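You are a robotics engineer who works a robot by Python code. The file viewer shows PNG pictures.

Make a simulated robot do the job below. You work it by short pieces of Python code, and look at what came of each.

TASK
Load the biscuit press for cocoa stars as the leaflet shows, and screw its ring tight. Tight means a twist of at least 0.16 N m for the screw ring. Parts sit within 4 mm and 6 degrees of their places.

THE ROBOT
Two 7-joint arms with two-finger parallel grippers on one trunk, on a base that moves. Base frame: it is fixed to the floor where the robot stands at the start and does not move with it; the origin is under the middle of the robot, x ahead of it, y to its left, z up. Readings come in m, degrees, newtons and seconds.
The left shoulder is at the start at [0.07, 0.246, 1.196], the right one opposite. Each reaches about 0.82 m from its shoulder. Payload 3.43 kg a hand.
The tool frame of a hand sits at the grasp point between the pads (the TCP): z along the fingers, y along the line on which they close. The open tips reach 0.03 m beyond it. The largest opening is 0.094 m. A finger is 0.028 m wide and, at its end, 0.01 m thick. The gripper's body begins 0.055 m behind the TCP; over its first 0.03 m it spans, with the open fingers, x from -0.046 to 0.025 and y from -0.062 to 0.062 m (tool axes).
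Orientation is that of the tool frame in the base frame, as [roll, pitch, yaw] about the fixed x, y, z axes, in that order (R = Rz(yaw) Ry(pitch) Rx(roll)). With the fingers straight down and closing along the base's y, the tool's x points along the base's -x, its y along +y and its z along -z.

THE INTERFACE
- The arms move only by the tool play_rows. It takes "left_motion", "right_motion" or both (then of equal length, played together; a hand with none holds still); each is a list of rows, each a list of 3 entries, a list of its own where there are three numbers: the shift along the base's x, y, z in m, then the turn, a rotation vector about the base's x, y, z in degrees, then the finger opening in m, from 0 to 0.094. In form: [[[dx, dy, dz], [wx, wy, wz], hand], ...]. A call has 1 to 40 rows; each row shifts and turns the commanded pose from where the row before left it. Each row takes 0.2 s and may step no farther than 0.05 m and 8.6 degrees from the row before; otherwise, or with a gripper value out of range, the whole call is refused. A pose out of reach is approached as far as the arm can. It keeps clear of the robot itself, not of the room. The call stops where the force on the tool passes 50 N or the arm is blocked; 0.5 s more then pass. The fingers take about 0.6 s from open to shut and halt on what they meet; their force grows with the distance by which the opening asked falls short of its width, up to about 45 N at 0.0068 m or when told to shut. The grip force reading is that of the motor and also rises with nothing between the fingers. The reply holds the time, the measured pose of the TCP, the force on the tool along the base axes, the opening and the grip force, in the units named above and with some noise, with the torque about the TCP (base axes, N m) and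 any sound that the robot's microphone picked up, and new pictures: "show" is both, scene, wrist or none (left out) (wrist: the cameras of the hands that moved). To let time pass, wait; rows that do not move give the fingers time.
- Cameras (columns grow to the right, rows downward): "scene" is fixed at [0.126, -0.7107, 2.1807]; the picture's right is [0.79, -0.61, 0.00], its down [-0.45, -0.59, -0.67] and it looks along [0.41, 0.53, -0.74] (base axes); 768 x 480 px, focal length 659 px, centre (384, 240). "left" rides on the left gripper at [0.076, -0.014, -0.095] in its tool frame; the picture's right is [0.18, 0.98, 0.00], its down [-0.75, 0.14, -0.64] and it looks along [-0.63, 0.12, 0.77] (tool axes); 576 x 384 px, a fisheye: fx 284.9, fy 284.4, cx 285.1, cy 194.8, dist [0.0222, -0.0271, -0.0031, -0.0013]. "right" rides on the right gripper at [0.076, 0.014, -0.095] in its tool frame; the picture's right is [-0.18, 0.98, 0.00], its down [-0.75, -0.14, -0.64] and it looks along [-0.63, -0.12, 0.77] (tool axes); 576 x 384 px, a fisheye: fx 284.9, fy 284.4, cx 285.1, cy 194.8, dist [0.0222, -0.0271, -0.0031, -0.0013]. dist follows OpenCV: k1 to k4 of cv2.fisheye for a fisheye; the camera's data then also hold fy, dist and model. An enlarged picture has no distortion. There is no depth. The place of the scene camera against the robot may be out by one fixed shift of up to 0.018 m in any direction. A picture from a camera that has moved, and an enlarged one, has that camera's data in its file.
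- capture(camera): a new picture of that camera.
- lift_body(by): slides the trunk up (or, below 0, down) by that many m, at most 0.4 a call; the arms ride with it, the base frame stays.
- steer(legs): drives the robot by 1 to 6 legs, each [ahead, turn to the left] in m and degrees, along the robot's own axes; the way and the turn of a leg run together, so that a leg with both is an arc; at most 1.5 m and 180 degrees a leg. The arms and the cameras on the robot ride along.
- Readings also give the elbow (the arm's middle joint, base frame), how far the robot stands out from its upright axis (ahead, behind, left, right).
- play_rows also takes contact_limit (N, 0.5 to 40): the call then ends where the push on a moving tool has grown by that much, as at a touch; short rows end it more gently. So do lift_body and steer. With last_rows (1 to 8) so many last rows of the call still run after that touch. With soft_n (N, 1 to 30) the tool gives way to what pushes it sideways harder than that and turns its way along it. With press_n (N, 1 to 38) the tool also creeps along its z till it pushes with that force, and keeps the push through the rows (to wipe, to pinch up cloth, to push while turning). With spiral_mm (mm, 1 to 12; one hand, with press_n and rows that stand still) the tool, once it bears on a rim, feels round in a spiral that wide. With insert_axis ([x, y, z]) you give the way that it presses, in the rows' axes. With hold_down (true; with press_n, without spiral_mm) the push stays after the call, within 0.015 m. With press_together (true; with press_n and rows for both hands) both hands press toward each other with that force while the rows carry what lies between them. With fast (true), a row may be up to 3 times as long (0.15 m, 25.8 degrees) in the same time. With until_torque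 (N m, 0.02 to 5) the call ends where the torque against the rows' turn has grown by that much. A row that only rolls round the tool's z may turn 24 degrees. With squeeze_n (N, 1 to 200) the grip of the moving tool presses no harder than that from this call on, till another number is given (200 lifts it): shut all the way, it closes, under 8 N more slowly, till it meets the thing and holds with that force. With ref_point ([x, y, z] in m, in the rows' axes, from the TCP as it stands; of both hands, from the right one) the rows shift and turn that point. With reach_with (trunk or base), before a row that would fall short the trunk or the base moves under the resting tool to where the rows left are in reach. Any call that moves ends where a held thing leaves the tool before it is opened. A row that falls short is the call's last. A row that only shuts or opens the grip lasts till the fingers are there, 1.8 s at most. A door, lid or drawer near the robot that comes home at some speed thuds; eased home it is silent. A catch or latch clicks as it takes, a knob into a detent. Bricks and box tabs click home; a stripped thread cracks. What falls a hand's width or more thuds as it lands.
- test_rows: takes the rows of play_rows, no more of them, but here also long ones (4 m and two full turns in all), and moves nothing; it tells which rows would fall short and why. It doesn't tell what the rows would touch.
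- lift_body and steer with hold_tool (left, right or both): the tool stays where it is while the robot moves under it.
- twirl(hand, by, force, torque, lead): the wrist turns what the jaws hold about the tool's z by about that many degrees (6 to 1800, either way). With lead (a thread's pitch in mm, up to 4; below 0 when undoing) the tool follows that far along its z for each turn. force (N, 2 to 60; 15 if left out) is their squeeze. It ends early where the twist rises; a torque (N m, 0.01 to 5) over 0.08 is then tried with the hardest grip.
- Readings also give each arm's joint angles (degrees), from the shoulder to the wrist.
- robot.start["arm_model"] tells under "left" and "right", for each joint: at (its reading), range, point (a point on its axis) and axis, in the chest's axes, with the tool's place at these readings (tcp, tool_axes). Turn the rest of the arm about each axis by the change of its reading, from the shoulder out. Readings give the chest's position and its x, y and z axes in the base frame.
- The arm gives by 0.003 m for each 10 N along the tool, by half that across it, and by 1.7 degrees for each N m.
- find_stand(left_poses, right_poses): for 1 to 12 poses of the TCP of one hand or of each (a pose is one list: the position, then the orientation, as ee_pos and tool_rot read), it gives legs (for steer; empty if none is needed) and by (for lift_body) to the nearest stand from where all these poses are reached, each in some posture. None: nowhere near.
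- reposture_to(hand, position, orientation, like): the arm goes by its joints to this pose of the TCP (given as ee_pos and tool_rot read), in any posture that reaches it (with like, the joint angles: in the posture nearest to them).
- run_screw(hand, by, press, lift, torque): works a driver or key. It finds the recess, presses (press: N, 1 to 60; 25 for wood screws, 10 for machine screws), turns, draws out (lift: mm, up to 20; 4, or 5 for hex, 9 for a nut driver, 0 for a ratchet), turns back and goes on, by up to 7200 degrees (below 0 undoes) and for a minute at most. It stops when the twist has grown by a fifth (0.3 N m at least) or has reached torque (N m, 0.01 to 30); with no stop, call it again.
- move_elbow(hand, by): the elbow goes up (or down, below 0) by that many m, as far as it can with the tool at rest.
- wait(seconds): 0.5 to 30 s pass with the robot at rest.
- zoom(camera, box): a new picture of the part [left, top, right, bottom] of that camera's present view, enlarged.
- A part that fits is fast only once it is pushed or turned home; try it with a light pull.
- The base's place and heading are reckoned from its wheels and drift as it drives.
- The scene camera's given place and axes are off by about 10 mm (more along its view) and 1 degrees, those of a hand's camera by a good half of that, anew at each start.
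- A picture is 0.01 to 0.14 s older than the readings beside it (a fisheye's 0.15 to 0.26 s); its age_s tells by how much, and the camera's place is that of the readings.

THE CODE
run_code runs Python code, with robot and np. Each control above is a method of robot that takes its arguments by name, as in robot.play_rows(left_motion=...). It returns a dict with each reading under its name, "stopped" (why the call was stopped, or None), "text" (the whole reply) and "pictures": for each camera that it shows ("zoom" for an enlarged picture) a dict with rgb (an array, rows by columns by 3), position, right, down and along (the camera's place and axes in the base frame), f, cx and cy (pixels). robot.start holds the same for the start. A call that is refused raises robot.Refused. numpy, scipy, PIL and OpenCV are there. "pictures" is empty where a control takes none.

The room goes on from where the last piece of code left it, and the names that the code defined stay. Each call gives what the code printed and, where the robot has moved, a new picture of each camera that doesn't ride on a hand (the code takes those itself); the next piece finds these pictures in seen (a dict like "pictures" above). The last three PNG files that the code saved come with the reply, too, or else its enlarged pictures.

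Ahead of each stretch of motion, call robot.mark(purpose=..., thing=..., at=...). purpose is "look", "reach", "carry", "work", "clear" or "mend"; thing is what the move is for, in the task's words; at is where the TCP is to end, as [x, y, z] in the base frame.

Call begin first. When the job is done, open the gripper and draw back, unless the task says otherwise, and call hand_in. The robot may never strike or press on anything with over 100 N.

Request:
begin()

```text
The code runs in /workdir/runs/start0.
time_s: 0.0
left_ee_pos: [0.5156, 0.2808, 1.2172]
left_tool_rot: [180.0, 0.0, -179.9]
left_contact_force: [0.5, -0.1, 0.1]
left_moment: [0.02, -0.02, 0.0]
left_finger_gap: 0.094
left_finger_force: 0.0
left_joint angles: [162.0, 15.3, 8.9, 87.0, 10.0, -92.4, 35.5]
left_elbow: [0.1833, 0.3143, 1.4531]
right_ee_pos: [0.448, -0.5309, 1.2243]
right_tool_rot: [180.0, -0.1, -180.0]
right_contact_force: [-0.2, 0.2, 0.4]
right_moment: [0.02, 0.0, 0.01]
right_finger_gap: 0.0942
right_finger_force: 0.0
right_joint angles: [151.9, 2.8, -49.1, 78.7, 48.8, -96.8, -20.1]
right_elbow: [0.2238, -0.2848, 1.4407]
trunk travel left (down, up): [-0.776, 0.064]
robot x, y, heading: [-0.0043, 0.0002, -0.2]
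stands out: [0.574, 0.272, 0.38, 0.593]
chest position: [0.0002, 0.0008, 1.196]
chest axes: [[1.0, 0.0, -0.0001], [0.0, 1.0, 0.0001], [0.0001, -0.0001, 1.0]]
at 0 s; pictures: scene
```

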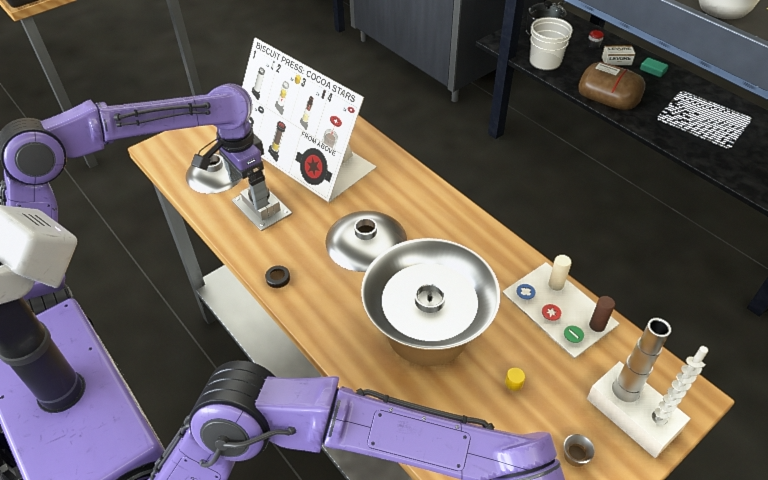

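```python
from PIL import Image
def sv(p,name):
    Image.fromarray(np.asarray(p['rgb']).astype(np.uint8)).save(name)
z=robot.zoom(camera='scene',box=[225,30,385,210]); sv(z['pictures']['zoom'],'a.png')
print({k:v for k,v in z['pictures']['zoom'].items() if k!='rgb'}, z['pictures']['zoom']['rgb'].shape)
z=robot.zoom(camera='scene',box=[170,140,330,300]); sv(z['pictures']['zoom'],'b.png')
z=robot.zoom(camera='scene',box=[490,240,730,480]); sv(z['pictures']['zoom'],'c.png')
print(robot.start.keys())
```

```text
{'position': array([ 0.126 , -0.7107,  2.1807]), 'right': array([ 0.7946, -0.6071,  0.    ]), 'down': array([-0.4506, -0.5898, -0.6701]), 'along': array([ 0.4068,  0.5325, -0.7423]), 'f': 1758.4, 'cx': 594.7, 'cy': 560.0, 'age_s': 0.043} (480, 768, 3)
dict_keys(['stopped', 'text', 'time_s', 'left_ee_pos', 'left_tool_rot', 'left_contact_force', 'left_moment', 'left_finger_gap', 'left_finger_force', 'left_joint angles', 'left_elbow', 'right_ee_pos', 'right_tool_rot', 'right_contact_force', 'right_moment', 'right_finger_gap', 'right_finger_force', 'right_joint angles', 'right_elbow', 'trunk travel left (down, up)', 'robot x, y, heading', 'stands out', 'chest position', 'chest axes', 'pictures', 'arm_model'])
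at 0 s; pictures: a.png, b.png, c.png
```

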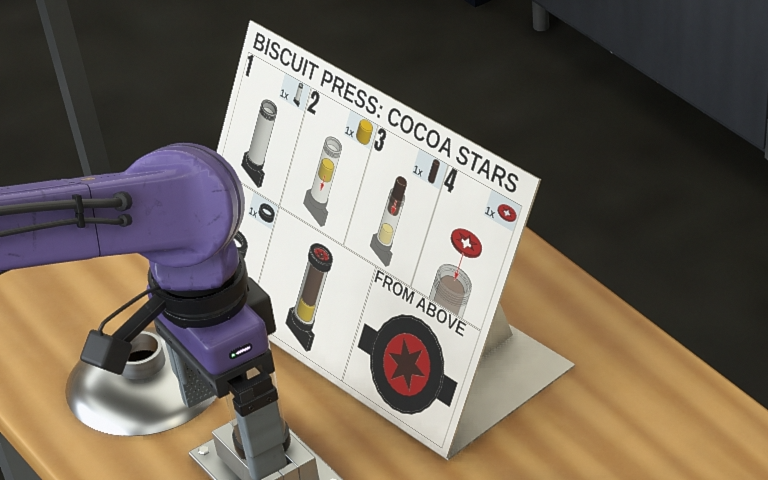

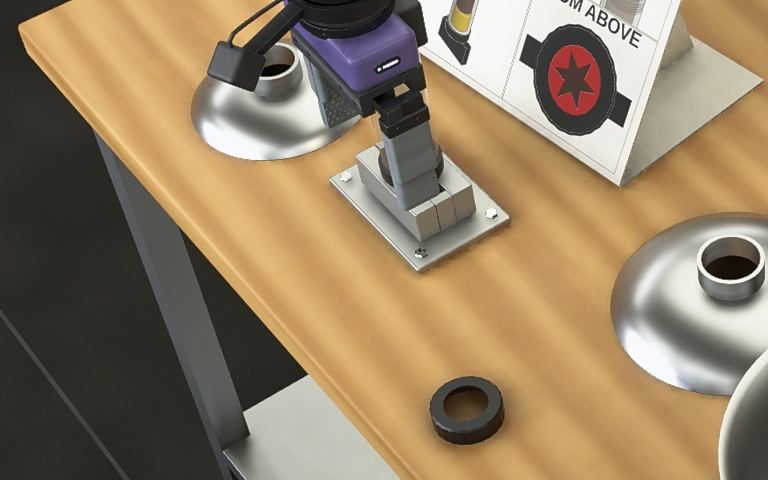

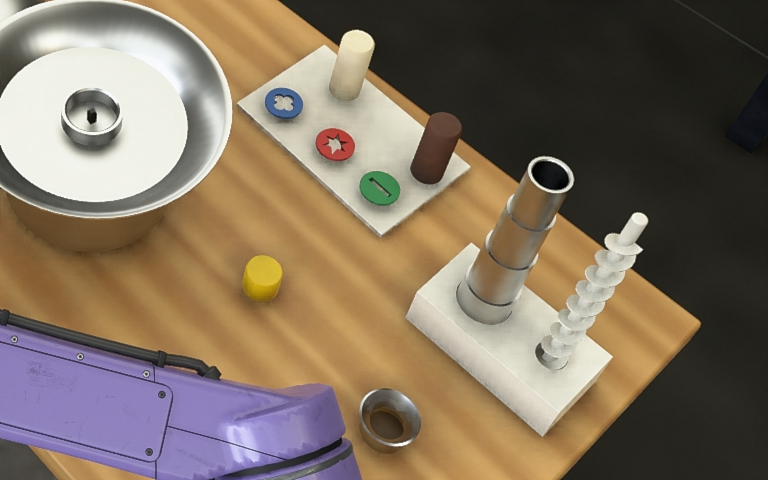

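```python
l=robot.capture(camera='left'); sv(l['pictures']['left'],'a.png')
r=robot.capture(camera='right'); sv(r['pictures']['right'],'b.png')
print({k:v for k,v in l['pictures']['left'].items() if k!='rgb'})
z=robot.zoom(camera='scene',box=[240,45,368,125]); sv(z['pictures']['zoom'],'c.png')
print(robot.start['arm_model'])
```

```text
{'position': array([0.4393, 0.2662, 1.3133]), 'right': array([-1.839e-01,  9.830e-01,  2.000e-04]), 'down': array([0.7539, 0.1409, 0.6417]), 'along': array([ 0.6307,  0.1182, -0.767 ]), 'f': 284.9, 'cx': 285.1, 'cy': 194.8, 'fy': 284.4, 'dist': array([ 0.0222, -0.0271, -0.0031, -0.0013]), 'model': 'fisheye', 'age_s': 0.225}
{'left': {'at': [162.01, 15.25, 8.89, 86.98, 9.96, -92.42, 35.51], 'range': [[-66.0, 170.0], [-23.0, 147.0], [-147.0, 147.0], [2.0, 144.0], [-164.0, 164.0], [-164.0, 164.0], [-172.0, 172.0]], 'point': [[0.0698, 0.1771, 0.0001], [0.0698, 0.2463, 0.0001], [0.0957, 0.2692, 0.0798], [0.1843, 0.3181, 0.2579], [0.2951, 0.3117, 0.2622], [0.515, 0.281, 0.2126], [0.515, 0.281, 0.1576]], 'axis': [[0.0, -1.0, 0.0001], [-0.9511, 0.0, 0.3087], [-0.2979, -0.2631, -0.9176], [0.0667, 0.9532, -0.2949], [-0.9666, 0.135, 0.2177], [-0.5033, -0.7049, 0.4997], [-0.0008, 0.0, 1.0]], 'slides': [False, False, False, False, False, False, False], 'tcp': [0.5151, 0.281, 0.0226], 'tool_axes': [[-1.0, -0.0001, -0.0008], [-0.0001, 1.0, 0.0], [0.0008, 0.0, -1.0]]}, 'right': {'at': [151.94, 2.78, -49.13, 78.73, 48.79, -96.79, -20.1], 'range': [[-66.0, 170.0], [-23.0, 147.0], [-147.0, 147.0], [2.0, 144.0], [-164.0, 164.0], [-164.0, 164.0], [-172.0, 172.0]], 'point': [[0.0698, -0.177, 0.0001], [0.0698, -0.2462, 0.0001], [0.1106, -0.2504, 0.0767], [0.2225, -0.2826, 0.2452], [0.3015, -0.36, 0.2556], [0.4473, -0.5306, 0.219], [0.4474, -0.5306, 0.164]], 'axis':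 [[0.0, -1.0, 0.0001], [0.8825, 0.0, -0.4703], [0.4697, -0.0484, 0.8815], [0.6823, 0.6535, -0.3277], [0.6412, -0.7503, -0.1611], [-0.2973, -0.8134, -0.5], [0.0003, -0.0003, -1.0]], 'slides': [False, False, False, False, False, False, False], 'tcp': [0.4474, -0.5306, 0.029], 'tool_axes': [[-1.0, -0.0002, -0.0003], [-0.0002, 1.0, -0.0003], [0.0003, -0.0003, -1.0]]}}
at 0 s; pictures: a.png, b.png, c.png
```

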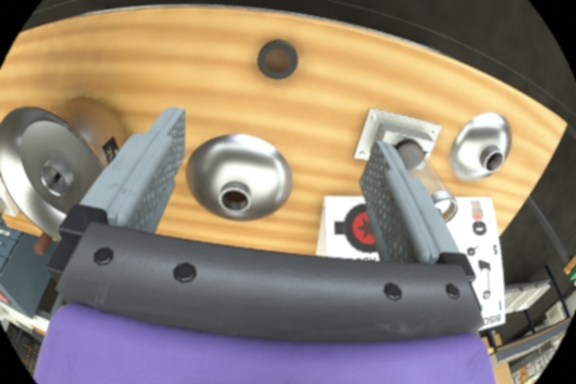

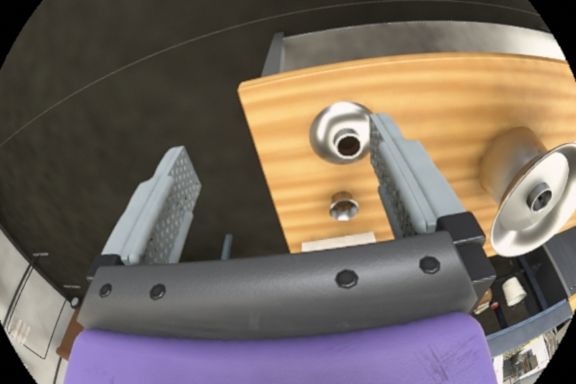

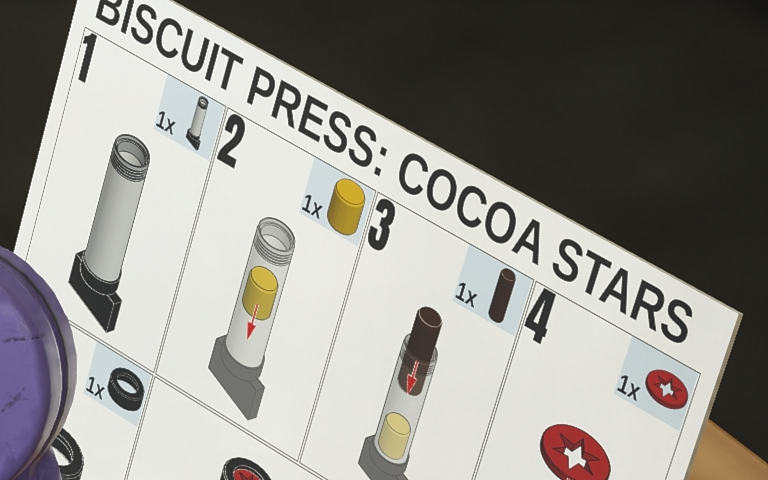

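```python
z=robot.zoom(camera='scene',box=[290,90,370,200]); sv(z['pictures']['zoom'],'a.png')
z=robot.zoom(camera='scene',box=[235,95,315,175]); sv(z['pictures']['zoom'],'b.png')
z=robot.zoom(camera='left',box=[340,95,520,235]); sv(z['pictures']['zoom'],'c.png'); zl=z['pictures']['zoom']
print({k:v for k,v in zl.items() if k!='rgb'}, zl['rgb'].shape)
```

```text
{'position': array([0.4393, 0.2662, 1.3133]), 'right': array([-1.839e-01,  9.830e-01,  2.000e-04]), 'down': array([0.7539, 0.1409, 0.6417]), 'along': array([ 0.6307,  0.1182, -0.767 ]), 'f': 600.6, 'cx': -117.6, 'cy': 379.3, 'age_s': 0.225} (576, 576, 3)
at 0 s; pictures: a.png, b.png, c.png
```

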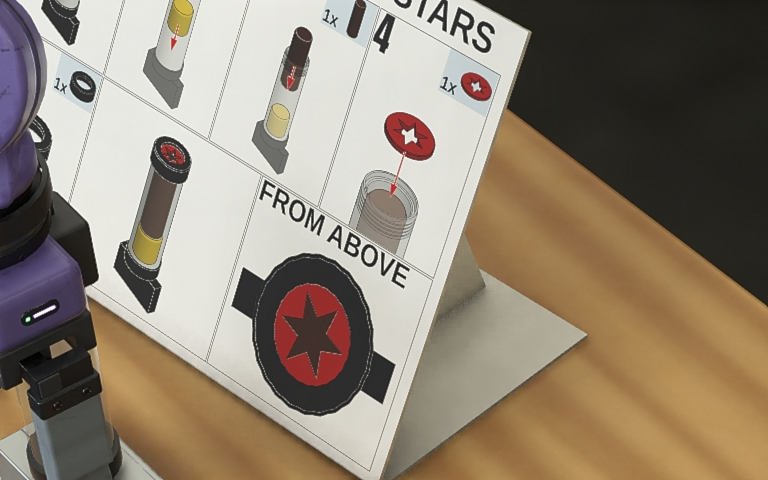

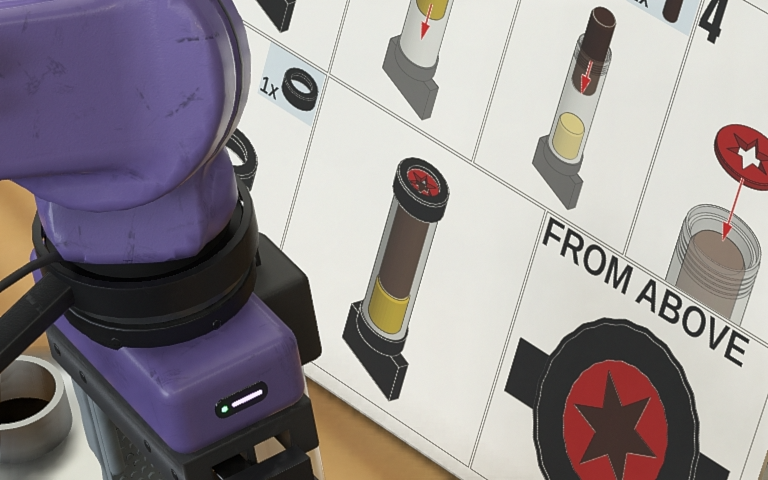

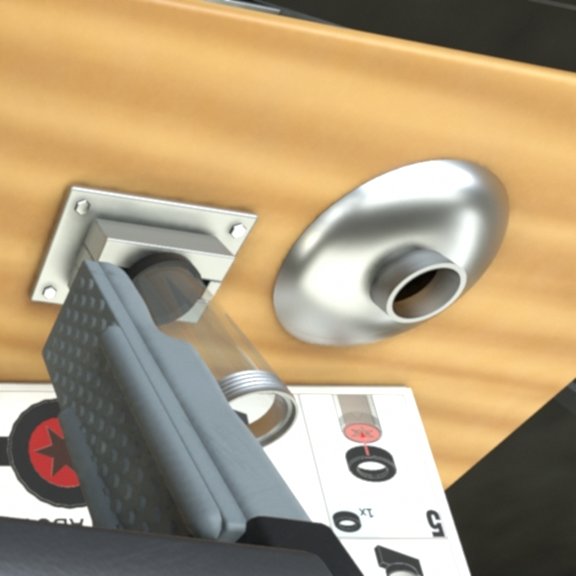

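```python
import cv2
np.set_printoptions(precision=4,suppress=True)
def ray(p,u,v):
    if p.get('model')=='fisheye':
        K=np.array([[p['f'],0,p['cx']],[0,p['fy'],p['cy']],[0,0,1.]])
        x,y=cv2.fisheye.undistortPoints(np.array([[[u,v]]],float),K,np.array(p['dist'],float))[0,0]
    else:
        x=(u-p['cx'])/p['f']; y=(v-p['cy'])/p.get('fy',p['f'])
    d=np.array(p['along'])+x*np.array(p['right'])+y*np.array(p['down'])
    return np.array(p['position'],float), d/np.linalg.norm(d)
def onz(p,u,v,z):
    o,d=ray(p,u,v); return o+d*(z-o[2])/d[2]
def tri(*rs):
    A=np.zeros((3,3));b=np.zeros(3)
    for o,d in rs:
        M=np.eye(3)-np.outer(d,d);A+=M;b+=M@o
    x=np.linalg.solve(A,b)
    return x,[float(np.linalg.norm((np.eye(3)-np.outer(d,d))@(x-o))) for o,d in rs]
def proj(p,X):
    X=np.atleast_2d(np.array(X,float))-np.array(p['position'])
    c=np.stack([X@np.array(p['right']),X@np.array(p['down']),X@np.array(p['along'])],1)
    if p.get('model')=='fisheye':
        r=np.hypot(c[:,0],c[:,1]);th=np.arctan2(r,c[:,2]);k=p['dist']
        td=th*(1+k[0]*th**2+k[1]*th**4+k[2]*th**6+k[3]*th**8)
        s=td/np.maximum(r,1e-9)
        return np.stack([p['cx']+p['f']*s*c[:,0],p['cy']+p['fy']*s*c[:,1]],1)
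    return np.stack([p['cx']+p['f']*c[:,0]/c[:,2],p['cy']+p.get('fy',p['f'])*c[:,1]/c[:,2]],1)
S0=robot.start['pictures']['scene']; L0=l['pictures']['left']; R0=r['pictures']['right']
print('ring',tri(ray(S0,277.3,274),ray(L0,277.5,59.5)))
print('lid neck',tri(ray(S0,365.5,226.5),ray(L0,235,200)))
print('lid2 neck',tri(ray(S0,213,160.5),ray(L0,494,160)))
print('table corner',tri(ray(S0,128,148),ray(L0,568,126)))
print('bowl',tri(ray(S0,430,296),ray(R0,541,199)),tri(ray(S0,430,296),ray(L0,54,180)), tri(ray(R0,541,199),ray(L0,54,180)))
print('funnel',tri(ray(S0,579,448),ray(R0,344,210)))
zs={}
def Z(cam,box,name=None):
    p=robot.zoom(camera=cam,box=[int(round(b)) for b in box])['pictures']['zoom']
    if name: sv(p,name)
    return p
zs['tray']=Z('scene',[500,275,628,355],'a.png')
zs['piston']=Z('scene',[451,340,579,420],'b.png')
zs['ring']=Z('scene',[213,236,341,316],'c.png')
for k in zs: print({a:b for a,b in zs[k].items() if a in('f','cx','cy')})
```

```text
ring (array([0.5373, 0.2719, 0.9088]), [0.005969671954142369, 0.005969671954142433])
lid neck (array([0.7891, 0.2417, 0.936 ]), [0.008980121653648754, 0.008980121653648893])
lid2 neck (array([0.6413, 0.8297, 0.8303]), [0.009090864163420842, 0.009090864163420843])
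table corner (array([0.4544, 1.0316, 0.8482]), [0.0033410507021908726, 0.0033410507021910184])
bowl (array([ 0.7367, -0.0632,  1.0133]), [0.009648622433696937, 0.009648622433697141]) (array([ 0.7332, -0.0748,  1.0177]), [0.008886905510913793, 0.00888690551091377]) (array([ 0.7198, -0.0691,  1.0196]), [0.00019182737613312594, 0.0001918273761332288])
funnel (array([ 0.8272, -0.47  ,  0.846 ]), [0.007081967886441747, 0.007081967886441685])
{'f': 3956.4, 'cx': -696.0, 'cy': -210.0}
{'f': 3956.4, 'cx': -402.0, 'cy': -600.0}
{'f': 3956.4, 'cx': 1026.0, 'cy': 24.0}
at 0 s; pictures: a.png, b.png, c.png
```

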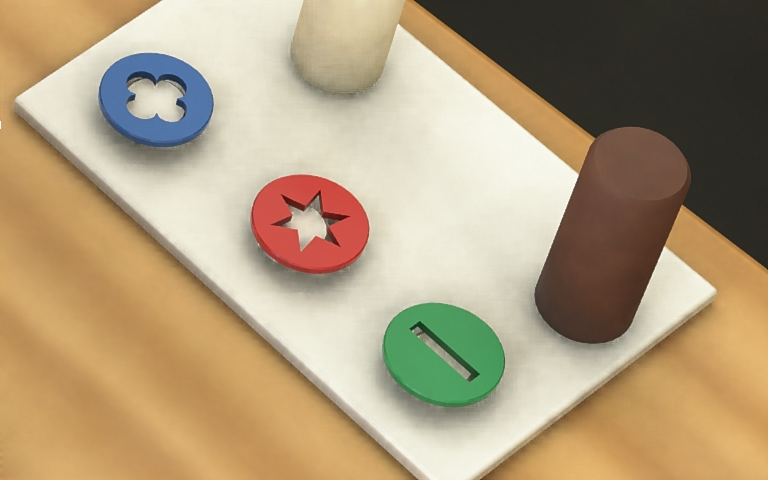

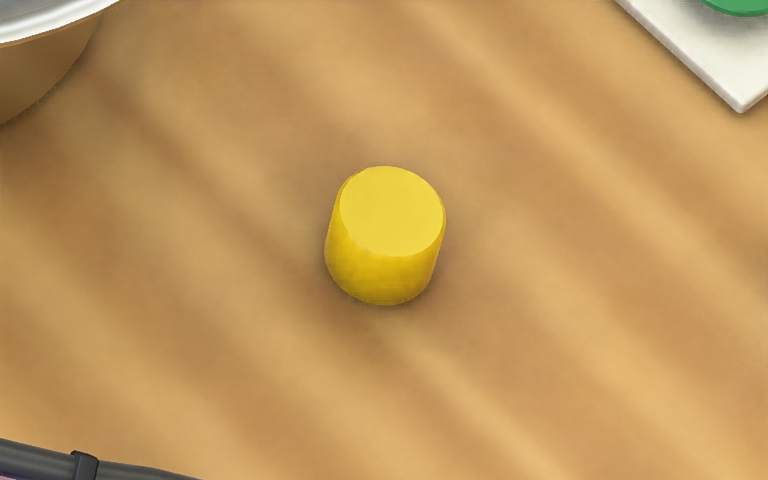

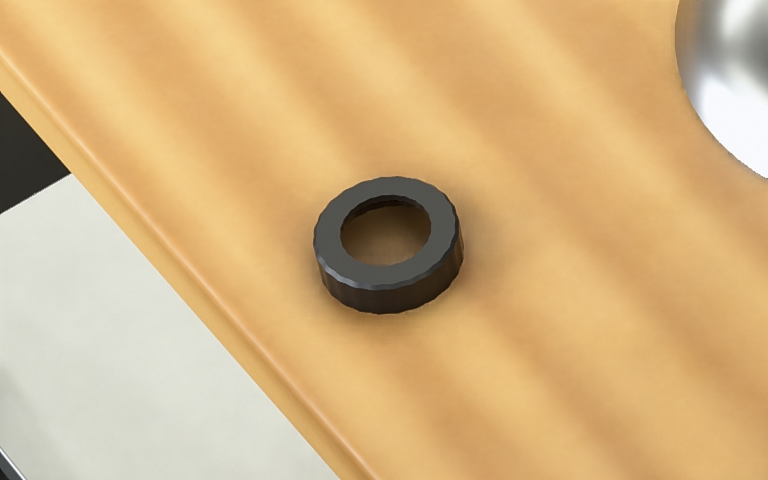

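```python
for zt in (0.84,0.87):
  print(zt)
  for n,(u,v) in dict(c_nl=(128,148),c_fr=(734,402),front=(400,463),far=(430,172),right=(668,479),piston=(515,383),dough=(598,324),disc=(551.5,313.5),ring=(277.5,279),holder=(262,209),bowl=(428,335),lid=(366,243)).items():
    print(n,onz(S0,u,v,zt))
zs['L1']=Z('left',[200,10,380,130],'a.png')
zs['R1']=Z('right',[220,60,420,260],'b.png')
zs['base']=Z('scene',[0,230,300,480],'c.png')
for k in zs: print(k,{a:b for a,b in zs[k].items() if a in('f','cx','cy')})
```

```text
0.84
c_nl [0.4591 1.0467 0.84  ]
c_fr [ 1.1872 -0.6141  0.84  ]
front [ 0.5047 -0.2703  0.84  ]
far [1.1391 0.3866 0.84  ]
right [ 0.9231 -0.6328  0.84  ]
piston [ 0.8313 -0.2818  0.84  ]
dough [ 1.1097 -0.289   0.84  ]
disc [ 1.0424 -0.1978  0.84  ]
ring [0.5578 0.3106 0.84  ]
holder [0.656  0.5579 0.84  ]
bowl [ 0.7572 -0.0602  0.84  ]
lid [0.815  0.2721 0.84  ]
0.87
c_nl [0.4516 1.0074 0.87  ]
c_fr [ 1.1635 -0.6162  0.87  ]
front [ 0.4962 -0.2801  0.87  ]
far [1.1164 0.362  0.87  ]
right [ 0.9052 -0.6345  0.87  ]
piston [ 0.8155 -0.2914  0.87  ]
dough [ 1.0877 -0.2984  0.87  ]
disc [ 1.0219 -0.2093  0.87  ]
ring [0.5481 0.2878 0.87  ]
holder [0.6441 0.5295 0.87  ]
bowl [ 0.743  -0.0747  0.87  ]
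lid [0.7996 0.2501 0.87  ]
tray {'f': 3956.4, 'cx': -696.0, 'cy': -210.0}
piston {'f': 3956.4, 'cx': -402.0, 'cy': -600.0}
ring {'f': 3956.4, 'cx': 1026.0, 'cy': 24.0}
L1 {'f': 750.8, 'cx': 270.8, 'cy': 672.3}
R1 {'f': 711.7, 'cx': 178.9, 'cy': 396.6}
base {'f': 1266.0, 'cx': 737.3, 'cy': 19.2}
at 0 s; pictures: a.png, b.png, c.png
```

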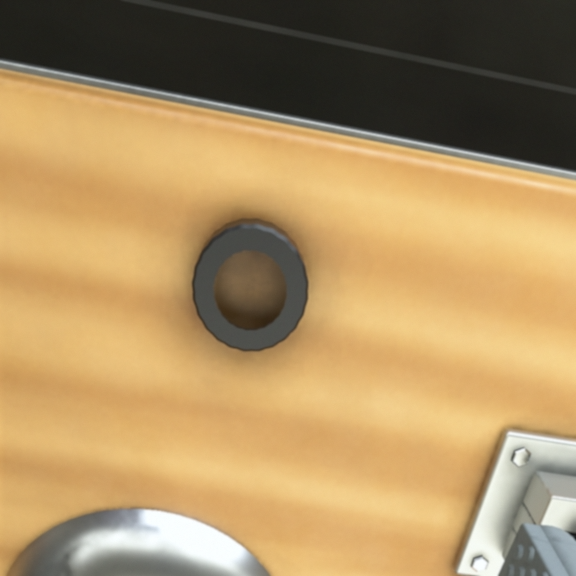

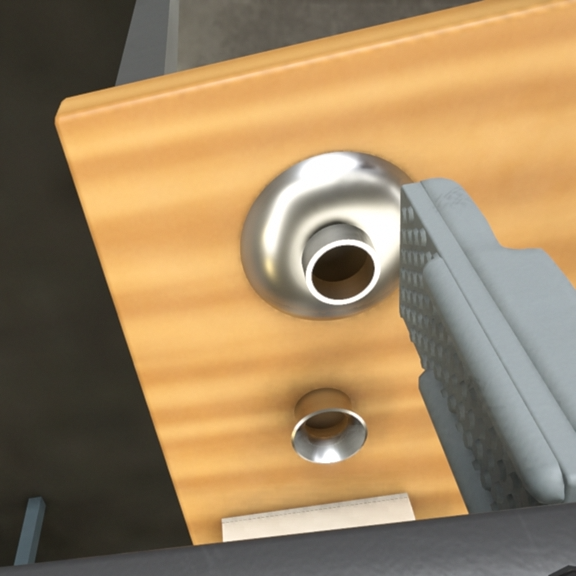

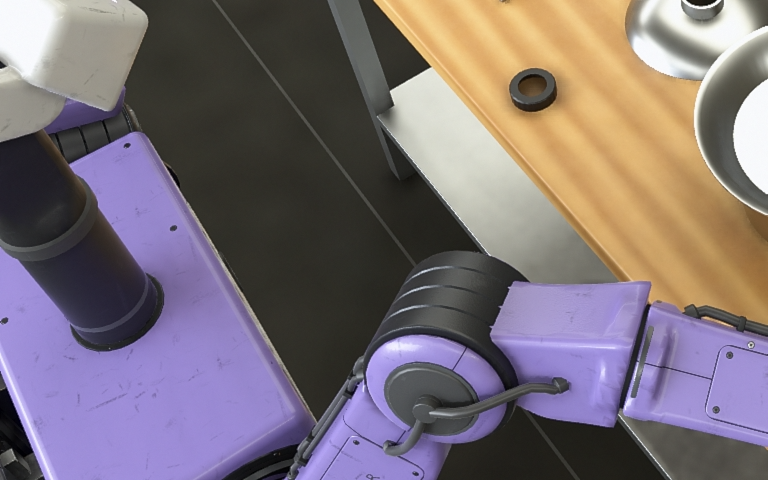

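```python
zs['hold']=Z('scene',[198,170,326,250],'a.png')
zs['blk']=Z('scene',[550,370,710,470],'b.png')
zs['L2']=Z('left',[180,120,380,270],'c.png')
for k in zs: print(k,{a:b for a,b in zs[k].items() if a in('f','cx','cy')})
```

```text
tray {'f': 3956.4, 'cx': -696.0, 'cy': -210.0}
piston {'f': 3956.4, 'cx': -402.0, 'cy': -600.0}
ring {'f': 3956.4, 'cx': 1026.0, 'cy': 24.0}
L1 {'f': 750.8, 'cx': 270.8, 'cy': 672.3}
R1 {'f': 711.7, 'cx': 178.9, 'cy': 396.6}
base {'f': 1266.0, 'cx': 737.3, 'cy': 19.2}
hold {'f': 3956.4, 'cx': 1116.0, 'cy': 420.0}
blk {'f': 3165.1, 'cx': -796.8, 'cy': -624.0}
L2 {'f': 769.3, 'cx': 303.8, 'cy': 287.1}
at 0 s; pictures: a.png, b.png, c.png
```

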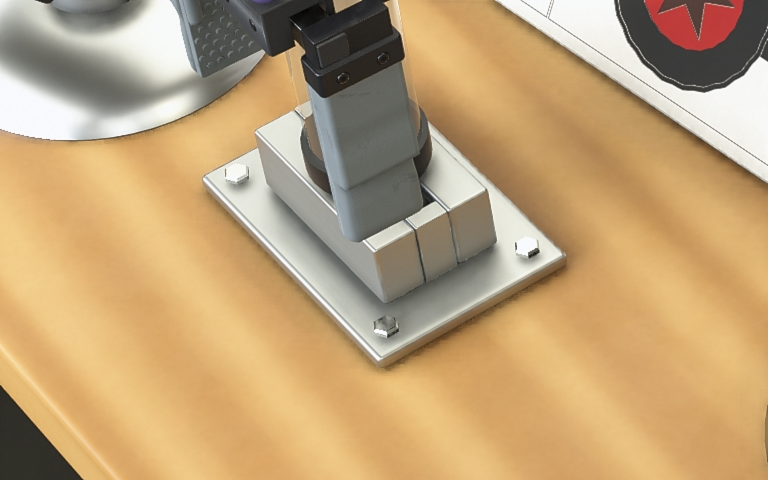

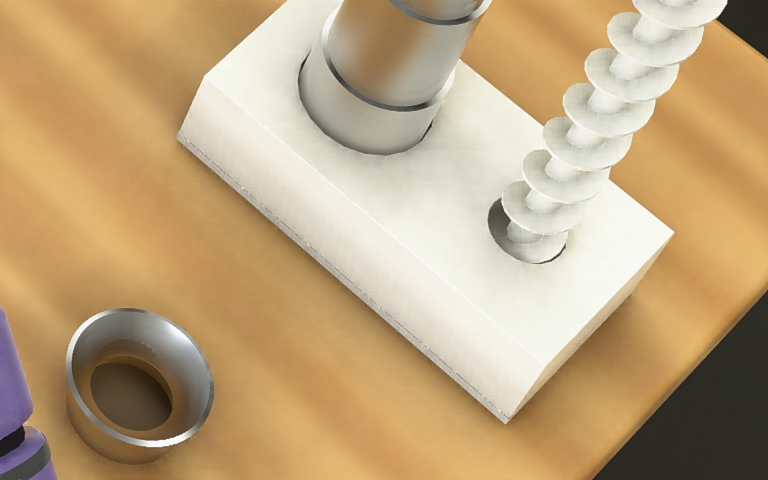

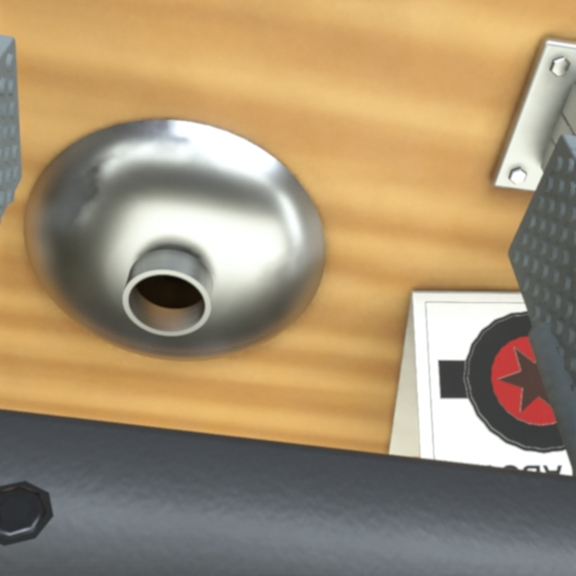

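```python
from scipy.optimize import least_squares
from scipy.spatial.transform import Rotation as Rot
def adj(p,x):
    q=dict(p);R=Rot.from_rotvec(x[3:6]).as_matrix()
    q['position']=np.array(p['position'])+x[:3]
    for k in('right','down','along'): q[k]=R@np.array(p[k])
    return q
fb=lambda U,V:(250+(U-384)/3,220+(V-240)/3)
obs={ # name: (dz or None, sigma, [(cam,pic,u,v,sig_rad)])
'ring':(0.02,0.004,[('s',zs['ring'],386,231),('l',zs['L1'],250.5,290)]),
'b1':(0.009,0.002,[('s',zs['hold'],386,324),('l',zl,83,208)]),
'b2':(0.009,0.002,[('s',zs['hold'],236,171),('l',zl,239,231)]),
'b3':(0.009,0.002,[('s',zs['hold'],526,244),('l',zl,51,294)]),
'neck1':(None,0,[('s',S0,*fb(731,259)),('l',zs['L2'],167,302.5)]),
'neck2':(None,0,[('s',S0,*fb(272,62)),('l',zl,427,293)]),
'leaf':(0.001,0.002,[('s',S0,*fb(620,186)),('l',zs['L2'],412,291)]),
'corner':(0,0.002,[('s',S0,*fb(19,24)),('l',L0,568,126)]),
'fun':(None,0,[('s',zs['blk'],140,377),('r',zs['R1'],329,436)]),
'k1':(0,0.001,[('s',zs['blk'],506,424),('r',zs['R1'],222,519)]),
'k2':(0,0.001,[('s',zs['blk'],177,138),('r',zs['R1'],408,493)]),
}
names=list(obs)
def res(x):
    c={'s':x[0:6],'l':x[6:12],'r':x[12:18]};zt=x[18];P=x[19:].reshape(-1,3);r=[]
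    r+=list(x[0:3]/0.012)+list(x[3:6]/np.radians(0.7))
    for k in 'lr': r+=list(c[k][:3]/0.004)+list(c[k][3:]/np.radians(0.4))
    for n,X in zip(names,P):
        dz,s,o=obs[n]
        if dz is not None: r.append((X[2]-zt-dz)/s)
        for cam,p,u,v in o:
            oo,d=ray(adj(p,c[cam]),u,v); e=(X-oo)/np.linalg.norm(X-oo)-d
            r+=list(e/((0.0006 if cam=='s' else 0.002)*(4 if n=='corner' else 1)))
    oo,d=ray(adj(zs['hold'],c['s']),386,224);X=np.array([0.5156,0.2238,1.1872]); r+=list(((X-oo)/np.linalg.norm(X-oo)-d)/0.002)
    return np.array(r)
x0=np.r_[np.zeros(18),0.86,np.concatenate([tri(*[ray(p,u,v) for _,p,u,v in obs[n][2]])[0] for n in names])]
so=least_squares(res,x0,x_scale=0.01);x=so.x
print(so.cost);
for i in range(3):print(x[6*i:6*i+3],np.degrees(x[6*i+3:6*i+6]))
cov=np.linalg.inv(so.jac.T@so.jac);print('zt',x[18],np.sqrt(cov[18,18]))
for n,X in zip(names,x[19:].reshape(-1,3)):print(n,X)
cs=x[:6].copy();ZT=x[18]
S=adj(S0,cs)
for n,(u,v) in dict(c_nl=(128,148),c_fr=(734,402),front=(400,463),far=(430,172),right=(668,479),piston=(515,383),dough=(598,324),disc=(551.5,313.5),ring=(277.5,279),holder=(262,209),bowl=(428,335),lid=(366,243)).items():
    print(n,onz(S,u,v,ZT))
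print('leg foot',onz(adj(zs['base'],cs),402,180,0))
```

```text
7.5177249673715725
[ 0.0083  0.0165 -0.0195] [ 0.0162  0.7097 -0.3729]
[0.0008 0.0021 0.0015] [ 0.0758 -0.1486  0.3033]
[ 0.0007 -0.0054  0.0002] [-0.4623 -0.0852 -0.3978]
zt 0.8798988114305157 0.005283759798289876
ring [0.5378 0.2767 0.8959]
b1 [0.5991 0.4521 0.8892]
b2 [0.5943 0.5775 0.8891]
b3 [0.6743 0.456  0.8892]
neck1 [0.7858 0.2432 0.9325]
neck2 [0.6162 0.7632 0.8868]
leaf [0.7872 0.4175 0.8813]
corner [0.4485 0.9796 0.8799]
fun [ 0.7717 -0.481   0.9088]
k1 [ 0.8904 -0.5835  0.8798]
k2 [ 0.8845 -0.4118  0.8799]
c_nl [0.4468 0.9792 0.8799]
c_fr [ 1.1236 -0.6088  0.8799]
front [ 0.482  -0.2766  0.8799]
far [1.0848 0.3392 0.8799]
right [ 0.8753 -0.6247  0.8799]
piston [ 0.7909 -0.2908  0.8799]
dough [ 1.0529 -0.3004  0.8799]
disc [ 0.9902 -0.2133  0.8799]
ring [0.5359 0.276  0.8799]
holder [0.6305 0.5098 0.8799]
bowl [ 0.7223 -0.0794  0.8799]
lid [0.7791 0.2355 0.8799]
leg foot [0.4808 0.9164 0.    ]
at 0 s; pictures: none, as the robot has not moved
```

```python
B=adj(zs['base'],cs)
for z_ in (0.2,0.25,0.3,0.35,0.4):
    print(z_,'col',onz(B,118,308,z_),'FL',onz(B,141,131,z_),'FR',onz(B,316,422,z_),'shelf',onz(B,378,117,z_),onz(B,480,250,z_),onz(B,660,470,z_))
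zs['base2']=Z('scene',[0,260,130,360],'a.png')
zs['base3']=Z('scene',[0,380,200,480],'b.png')
for n,P in dict(piston=[0.79,-0.29,0.92,180,0,180],dough=[1.05,-0.3,0.97,180,0,180],disc=[0.98,-0.22,0.92,180,0,180],barrel=[0.635,0.515,1.12,180,0,180]).items():
    print(n,robot.find_stand(right_poses=[P]))
```

```text
0.2 col [-0.0659  0.8324  0.2   ] FL [0.1045 1.1826 0.2   ] FR [0.1153 0.4292 0.2   ] shelf [0.4817 0.929  0.2   ] [0.4875 0.5455 0.2   ] [0.5094 0.0211 0.2   ]
0.25 col [-0.0607  0.7934  0.25  ] FL [0.1053 1.1348 0.25  ] FR [0.1158 0.4006 0.25  ] shelf [0.4728 0.8876 0.25  ] [0.4785 0.5139 0.25  ] [0.4998 0.0029 0.25  ]
0.3 col [-0.0556  0.7545  0.3   ] FL [0.106  1.0869 0.3   ] FR [0.1163 0.3719 0.3   ] shelf [0.464  0.8463 0.3   ] [0.4695 0.4823 0.3   ] [ 0.4902 -0.0154  0.3   ]
0.35 col [-0.0505  0.7156  0.35  ] FL [0.1068 1.0391 0.35  ] FR [0.1168 0.3433 0.35  ] shelf [0.4551 0.8049 0.35  ] [0.4605 0.4507 0.35  ] [ 0.4807 -0.0336  0.35  ]
0.4 col [-0.0454  0.6767  0.4   ] FL [0.1075 0.9912 0.4   ] FR [0.1173 0.3146 0.4   ] shelf [0.4463 0.7635 0.4   ] [0.4515 0.4191 0.4   ] [ 0.4711 -0.0519  0.4   ]
piston {'stopped': None, 'text': 'legs: [[0.15, 0.0], [0.0, 30.0]]\nby: 0.0', 'legs': [[0.15, 0.0], [0.0, 30.0]], 'by': 0.0, 'pictures': {}}
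dough {'stopped': None, 'text': 'legs: [[0.0, -45.0], [0.3182, 0.0], [0.0, 105.0]]\nby: 0.0', 'legs': [[0.0, -45.0], [0.3182, 0.0], [0.0, 105.0]], 'by': 0.0, 'pictures': {}}
disc {'stopped': None, 'text': 'legs: [[0.0, -33.7], [0.2704, 0.0], [0.0, 93.7]]\nby: -0.1', 'legs': [[0.0, -33.7], [0.2704, 0.0], [0.0, 93.7]], 'by': -0.1, 'pictures': {}}
barrel {'stopped': None, 'text': 'legs: [[0.0, 74.1], [0.546, 0.0], [0.0, -74.1]]\nby: 0.0', 'legs': [[0.0, 74.1], [0.546, 0.0], [0.0, -74.1]], 'by': 0.0, 'pictures': {}}
at 0 s; pictures: scene, a.png, b.png
```

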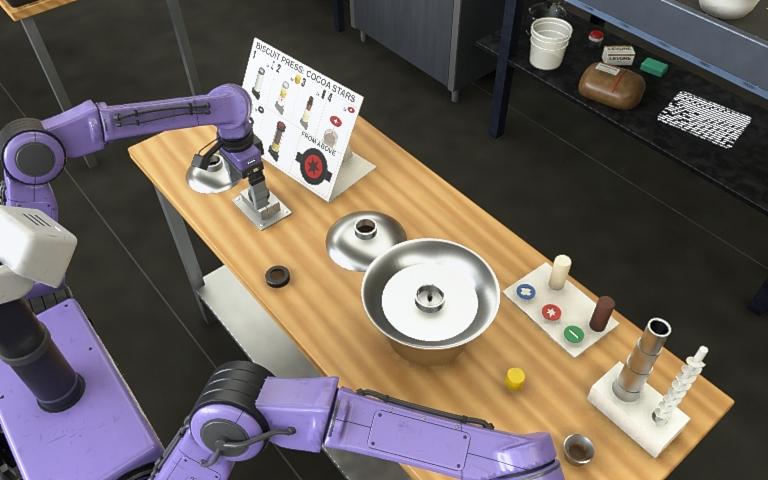

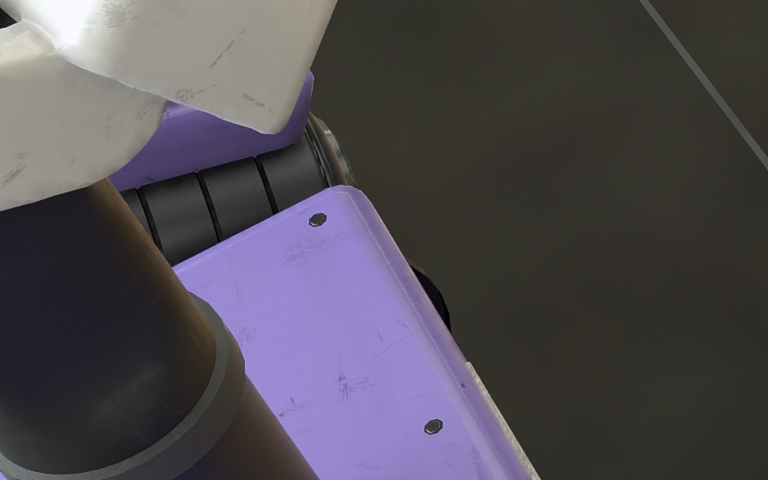

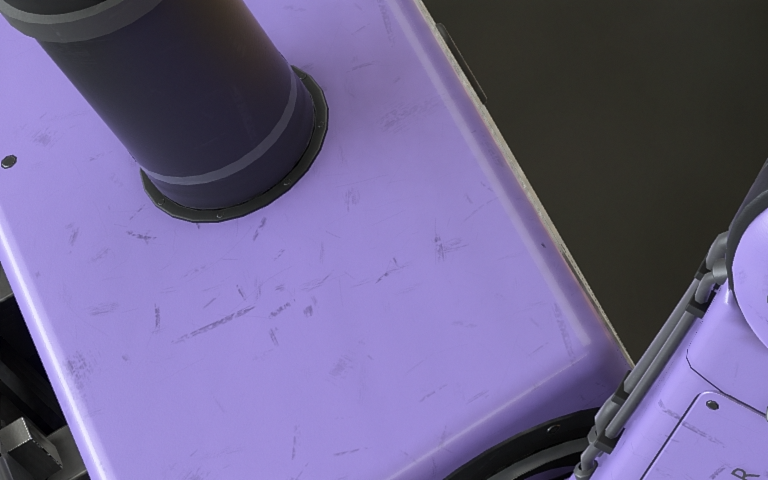

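```python
def legs2pose(legs,x=0,y=0,h=0):
    for a,t in legs:
        t_=np.radians(t);h_=np.radians(h)
        if abs(t)<1e-6: x+=a*np.cos(h_);y+=a*np.sin(h_)
        else:
            r=a/t_;x+=r*(np.sin(h_+t_)-np.sin(h_));y+=-r*(np.cos(h_+t_)-np.cos(h_))
        h+=t
    return np.array([x,y,h])
RD=np.diag([-1.,1,-1])
def ori(yaw,tilt=0,roll=0):
    # yaw: direction (deg) in which fingers lean; tilt from vertical
    return Rot.from_euler('z',yaw,degrees=True).as_matrix()@Rot.from_euler('y',-tilt,degrees=True).as_matrix()@RD@Rot.from_euler('z',roll,degrees=True).as_matrix()
def rpy(R): return list(Rot.from_matrix(R).as_euler('xyz',degrees=True))
def pose(p,R): return [float(a) for a in list(p)+rpy(R)]
print(ori(0,45))
def fs(**k):
    o=robot.find_stand(**k)
    return (legs2pose(o['legs']),o['by']) if o and o.get('legs') is not None else o
print(fs(right_poses=[pose([1.2,-0.3,0.97],ori(0))]))
print(fs(right_poses=[pose([1.12,-0.3,0.97],ori(0))]))
for t in (30,45,60):
    print(t,fs(right_poses=[pose([0.79,-0.29,0.92],ori(0,0)),pose([1.05,-0.3,0.97],ori(-20,t)),pose([0.98,-0.22,0.92],ori(-20,t)),pose([0.635,0.515,1.12],ori(70,t))],left_poses=[pose([0.635,0.515,1.12],ori(0,0)),pose([0.537,0.276,0.91],ori(0,0))]))
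    print(t,fs(right_poses=[pose([0.79,-0.29,0.92],ori(0,0)),pose([1.05,-0.3,0.97],ori(-20,t)),pose([0.98,-0.22,0.92],ori(-20,t)),pose([0.635,0.515,1.12],ori(70,t))]))
```

```text
[[-0.7071  0.      0.7071]
 [ 0.      1.      0.    ]
 [-0.7071  0.     -0.7071]]
(array([ 0.9, -0.9, 90. ]), 0.0)
(array([ 0.8248, -0.9001, 90.    ]), 0.0)
30 {'stopped': None, 'text': 'legs: None\nby: None', 'legs': None, 'by': None, 'pictures': {}}
30 (array([ 0.225, -0.15 , 90.   ]), 0.0)
45 {'stopped': None, 'text': 'legs: None\nby: None', 'legs': None, 'by': None, 'pictures': {}}
45 (array([ 0.15,  0.  , 60.  ]), 0.0)
60 (array([ 0.1499,  0.0751, 30.    ]), 0.0)
60 (array([ 0.15,  0.  , 60.  ]), -0.1)
at 0 s; pictures: scene
```

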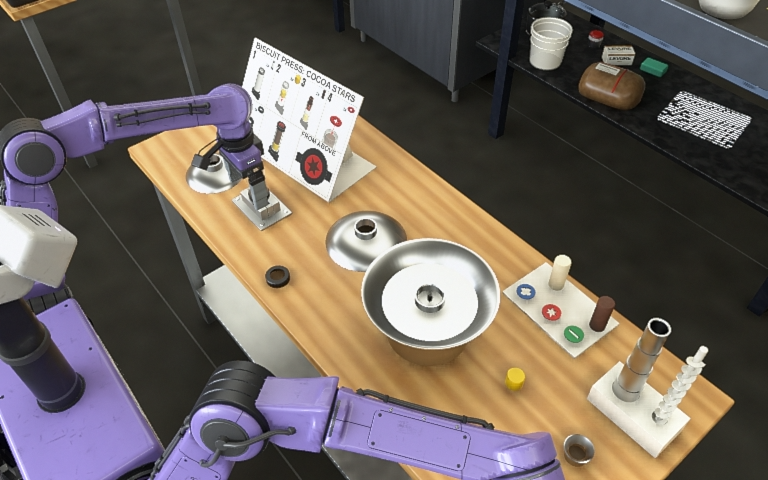

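```python
AM=robot.start['arm_model']
def fk(side,q,allp=False):
    m=AM[side];T=np.eye(4);pts=[]
    for i in range(7):
        a=np.array(m['axis'][i]);a/=np.linalg.norm(a);p=np.array(m['point'][i])
        pts.append((T@np.r_[p,1])[:3])
        R=Rot.from_rotvec(a*np.radians(q[i]-m['at'][i])).as_matrix()
        M=np.eye(4);M[:3,:3]=R;M[:3,3]=p-R@p;T=T@M
    P=(T@np.r_[m['tcp'],1])[:3];R=T[:3,:3]@np.array(m['tool_axes']).T
    return (P,R,pts) if allp else (P,R)
def circ(c,r,n=48):
    t=np.linspace(0,2*np.pi,n,endpoint=False);return np.array(c)+r*np.stack([np.cos(t),np.sin(t),0*t],1)
def draw(p,curves,name,scale=1,col=(0,255,0)):
    im=np.ascontiguousarray(np.asarray(p['rgb']).astype(np.uint8)).copy()
    if scale!=1: im=cv2.resize(im,None,fx=scale,fy=scale,interpolation=cv2.INTER_CUBIC)
    for c in curves:
        for u,v in proj(p,c): cv2.circle(im,(int(round(((u+0.5)*scale-0.5)*16)),int(round(((v+0.5)*scale-0.5)*16))),12,col,-1,cv2.LINE_AA,4)
    Image.fromarray(im).save(name)
cl=x[6:12].copy();cr=x[12:18].copy()
def fitcirc(sets,x0):
    def f(x):
        return np.array([np.linalg.norm(onz(p,u,v,x[2])[:2]-x[:2])-x[3] for p,pts in sets for u,v in pts])
    s=least_squares(f,x0);return s.x,np.abs(s.fun).max()
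print('bowl',fitcirc([(S,[(361,288),(499,296),(428,238),(432,348),(380,252),(480,330)]),(adj(R0,cr),[(492,243),(505,255),(540,160),(570,144),(512,192)]),(adj(L0,cl),[(30,107),(80,130),(0,127),(30,220)])],[0.72,-0.07,1.03,0.14]))
T_=adj(zs['tray'],cs);P_=adj(zs['piston'],cs)
for z_ in (0.895,0.905,0.915): print('disc',onz(T_,310,221,z_),np.linalg.norm(onz(T_,251,213,z_)-onz(T_,369,229,z_)))
print('dough bottom',onz(T_,585,301,0.888)); 
for z_ in (0.97,0.98,0.99,1.0): print('dough top',onz(T_,639,163,z_))
print('piston bottom',onz(P_,380,260,0.88))
for z_ in (0.91,0.92,0.93): print('piston top',onz(P_,391,210,z_))
print('tube',onz(S,627,390,0.92),[onz(S,659,327,z_) for z_ in (1.05,1.1,1.15)])
ZL=adj(zl,cl)
for z_ in (1.04,1.06,1.08): print('barrel top',onz(ZL,255,419,z_))
def emu(stand,poses):
    st=robot.start; p0=np.array(st['right_ee_pos']);R0=Rot.from_euler('xyz',st['right_tool_rot'],degrees=True).as_matrix()
    Rz=Rot.from_euler('z',-stand[2],degrees=True).as_matrix();rows=[]
    for p,R in poses:
        p1=Rz@(np.array(p)-np.array([stand[0],stand[1],0]));R1=Rz@R
        rows.append([list(map(float,p1-p0)),list(map(float,Rot.from_matrix(R1@R0.T).as_rotvec(degrees=True))),0.06]);p0,R0=p1,R1
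    return robot.test_rows(right_motion=rows)
stand=(0.2,0.1,52)
o=emu(stand,[([0.79,-0.29,1.15],ori(0)),([0.79,-0.29,0.93],ori(0)),([0.79,-0.29,1.15],ori(0)),([0.8,0.15,1.15],ori(20)),([0.635,0.515,1.15],ori(45)),([0.635,0.515,1.08],ori(45))]);print(o['text'])
o=emu(stand,[([1.0,-0.28,1.15],ori(-20,35)),([1.05,-0.3,0.97],ori(-20,35)),([1.0,-0.29,1.2],ori(-20,35)),([0.85,0.15,1.2],ori(20,35)),([0.635,0.515,1.2],ori(60,35)),([0.635,0.515,1.1],ori(60,35))]);print(o['text'])
o=emu(stand,[([0.975,-0.22,1.15],ori(0)),([0.975,-0.22,0.93],ori(0)),([0.95,-0.2,1.15],ori(0)),([0.8,0.15,1.15],ori(20)),([0.635,0.515,1.15],ori(45)),([0.537,0.276,1.12],ori(45)),([0.537,0.276,0.91],ori(45))]);print(o['text'])
```

```text
bowl (array([ 0.7295, -0.0659,  1.0353,  0.1483]), np.float64(0.004702208016776704))
disc [ 0.984  -0.2159  0.895 ] 0.045214512642864274
disc [ 0.9773 -0.2197  0.905 ] 0.04485742189670731
disc [ 0.9706 -0.2235  0.915 ] 0.044500331150550035
dough bottom [ 1.0437 -0.3043  0.888 ]
dough top [ 1.0487 -0.3013  0.97  ]
dough top [ 1.041  -0.3046  0.98  ]
dough top [ 1.0333 -0.3079  0.99  ]
dough top [ 1.0256 -0.3112  1.    ]
piston bottom [ 0.7892 -0.2905  0.88  ]
piston top [ 0.7913 -0.2881  0.91  ]
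piston top [ 0.786  -0.2914  0.92  ]
piston top [ 0.7808 -0.2946  0.93  ]
tube [ 0.9422 -0.4589  0.92  ] [array([ 1.0213, -0.4328,  1.05  ]), array([ 0.9814, -0.4446,  1.1   ]), array([ 0.9415, -0.4563,  1.15  ])]
barrel top [0.6549 0.5504 1.04  ]
barrel top [0.6392 0.5298 1.06  ]
barrel top [0.6236 0.5093 1.08  ]
every row is in reach
right hand would fall short: row 5, 6 (row 5: the arm would meet the robot's body; short by 0.399 m and 38.0 degrees; another posture of the arm reaches the last pose; with reach_with the robot looks for a place from which the rows are in reach)
every row is in reach
at 0 s; pictures: scene
```

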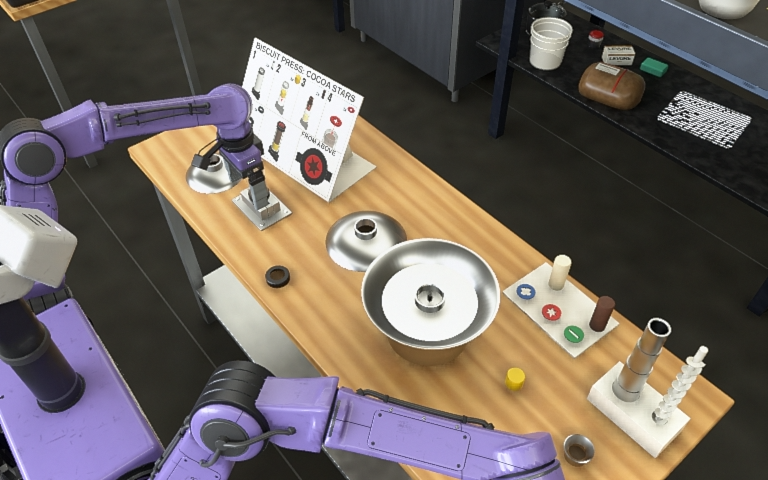

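```python
for stand in [(0.2,0.1,52),(0.2,0.108,57)]:
 for t in (20,25,30):
  for y0,y1 in ((-25,30),(-25,60),(-25,75)):
    o=emu(stand,[([1.0,-0.28,1.15],ori(y0,t)),([1.045,-0.303,0.97],ori(y0,t)),([1.0,-0.28,1.18],ori(y0,t)),([0.92,0.2,1.2],ori((y0+y1)/2,t)),([0.635,0.515,1.2],ori(y1,t)),([0.635,0.515,1.1],ori(y1,t))]);print(stand,t,y0,y1,o['text'][:170])
for P in ([1.0,0.0,0.97],[1.04,0.0,0.97],[1.04,0.1,0.97],[1.07,0.05,0.97]):
    print(P,fs(right_poses=[pose(P,ori(0)),pose([0.635,0.515,1.12],ori(45))]))
```

```text
(0.2, 0.1, 52) 20 -25 30 every row is in reach
(0.2, 0.1, 52) 20 -25 60 every row is in reach
(0.2, 0.1, 52) 20 -25 75 every row is in reach
(0.2, 0.1, 52) 25 -25 30 every row is in reach
(0.2, 0.1, 52) 25 -25 60 every row is in reach
(0.2, 0.1, 52) 25 -25 75 every row is in reach
(0.2, 0.1, 52) 30 -25 30 every row is in reach
(0.2, 0.1, 52) 30 -25 60 every row is in reach
(0.2, 0.1, 52) 30 -25 75 every row is in reach
(0.2, 0.108, 57) 20 -25 30 every row is in reach
(0.2, 0.108, 57) 20 -25 60 every row is in reach
(0.2, 0.108, 57) 20 -25 75 every row is in reach
(0.2, 0.108, 57) 25 -25 30 every row is in reach
(0.2, 0.108, 57) 25 -25 60 every row is in reach
(0.2, 0.108, 57) 25 -25 75 every row is in reach
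(0.2, 0.108, 57) 30 -25 30 right hand would fall short: row 5 (row 5: the arm would meet the robot's body; short by 0.152 m and 10.0 degrees; another posture of the arm reaches the last pose; with 
(0.2, 0.108, 57) 30 -25 60 right hand would fall short: row 5, 6 (row 5: the arm would meet the robot's body; short by 0.191 m and 19.0 degrees; another posture of the arm reaches the last pose; wi
(0.2, 0.108, 57) 30 -25 75 right hand would fall short: row 5 (row 5: the arm would meet the robot's body; short by 0.146 m and 18.0 degrees; another posture of the arm reaches the last pose; with 
[1.0, 0.0, 0.97] {'stopped': None, 'text': 'legs: None\nby: None', 'legs': None, 'by': None, 'pictures': {}}
[1.04, 0.0, 0.97] {'stopped': None, 'text': 'legs: None\nby: None', 'legs': None, 'by': None, 'pictures': {}}
[1.04, 0.1, 0.97] {'stopped': None, 'text': 'legs: None\nby: None', 'legs': None, 'by': None, 'pictures': {}}
[1.07, 0.05, 0.97] {'stopped': None, 'text': 'legs: None\nby: None', 'legs': None, 'by': None, 'pictures': {}}
at 0 s; pictures: scene
```

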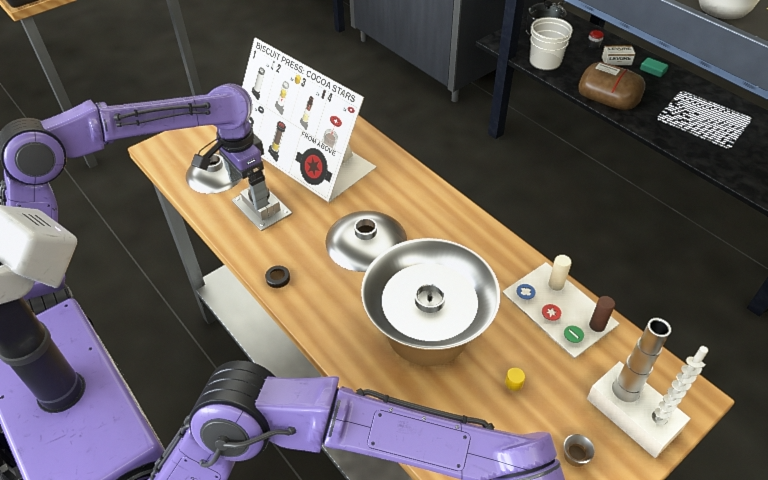

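```python
for P in ([1.0,0.0,0.97],[1.04,0.0,0.97],[1.04,0.1,0.97],[1.07,0.05,0.97],[1.07,0.12,0.97],[1.11,0.12,0.97]):
    print(P,fs(right_poses=[pose(P,ori(0))]))
print(legs2pose([[0.232,52]],-0.0043,0.0002,-0.2))
```

```text
[1.0, 0.0, 0.97] (array([ 0.225, -0.15 , 90.   ]), 0.0)
[1.04, 0.0, 0.97] (array([ 0.225, -0.15 , 90.   ]), 0.0)
[1.04, 0.1, 0.97] {'stopped': None, 'text': 'legs: None\nby: None', 'legs': None, 'by': None, 'pictures': {}}
[1.07, 0.05, 0.97] {'stopped': None, 'text': 'legs: None\nby: None', 'legs': None, 'by': None, 'pictures': {}}
[1.07, 0.12, 0.97] {'stopped': None, 'text': 'legs: None\nby: None', 'legs': None, 'by': None, 'pictures': {}}
[1.11, 0.12, 0.97] {'stopped': None, 'text': 'legs: None\nby: None', 'legs': None, 'by': None, 'pictures': {}}
[ 0.1975  0.0977 51.8   ]
at 0 s; pictures: scene
```

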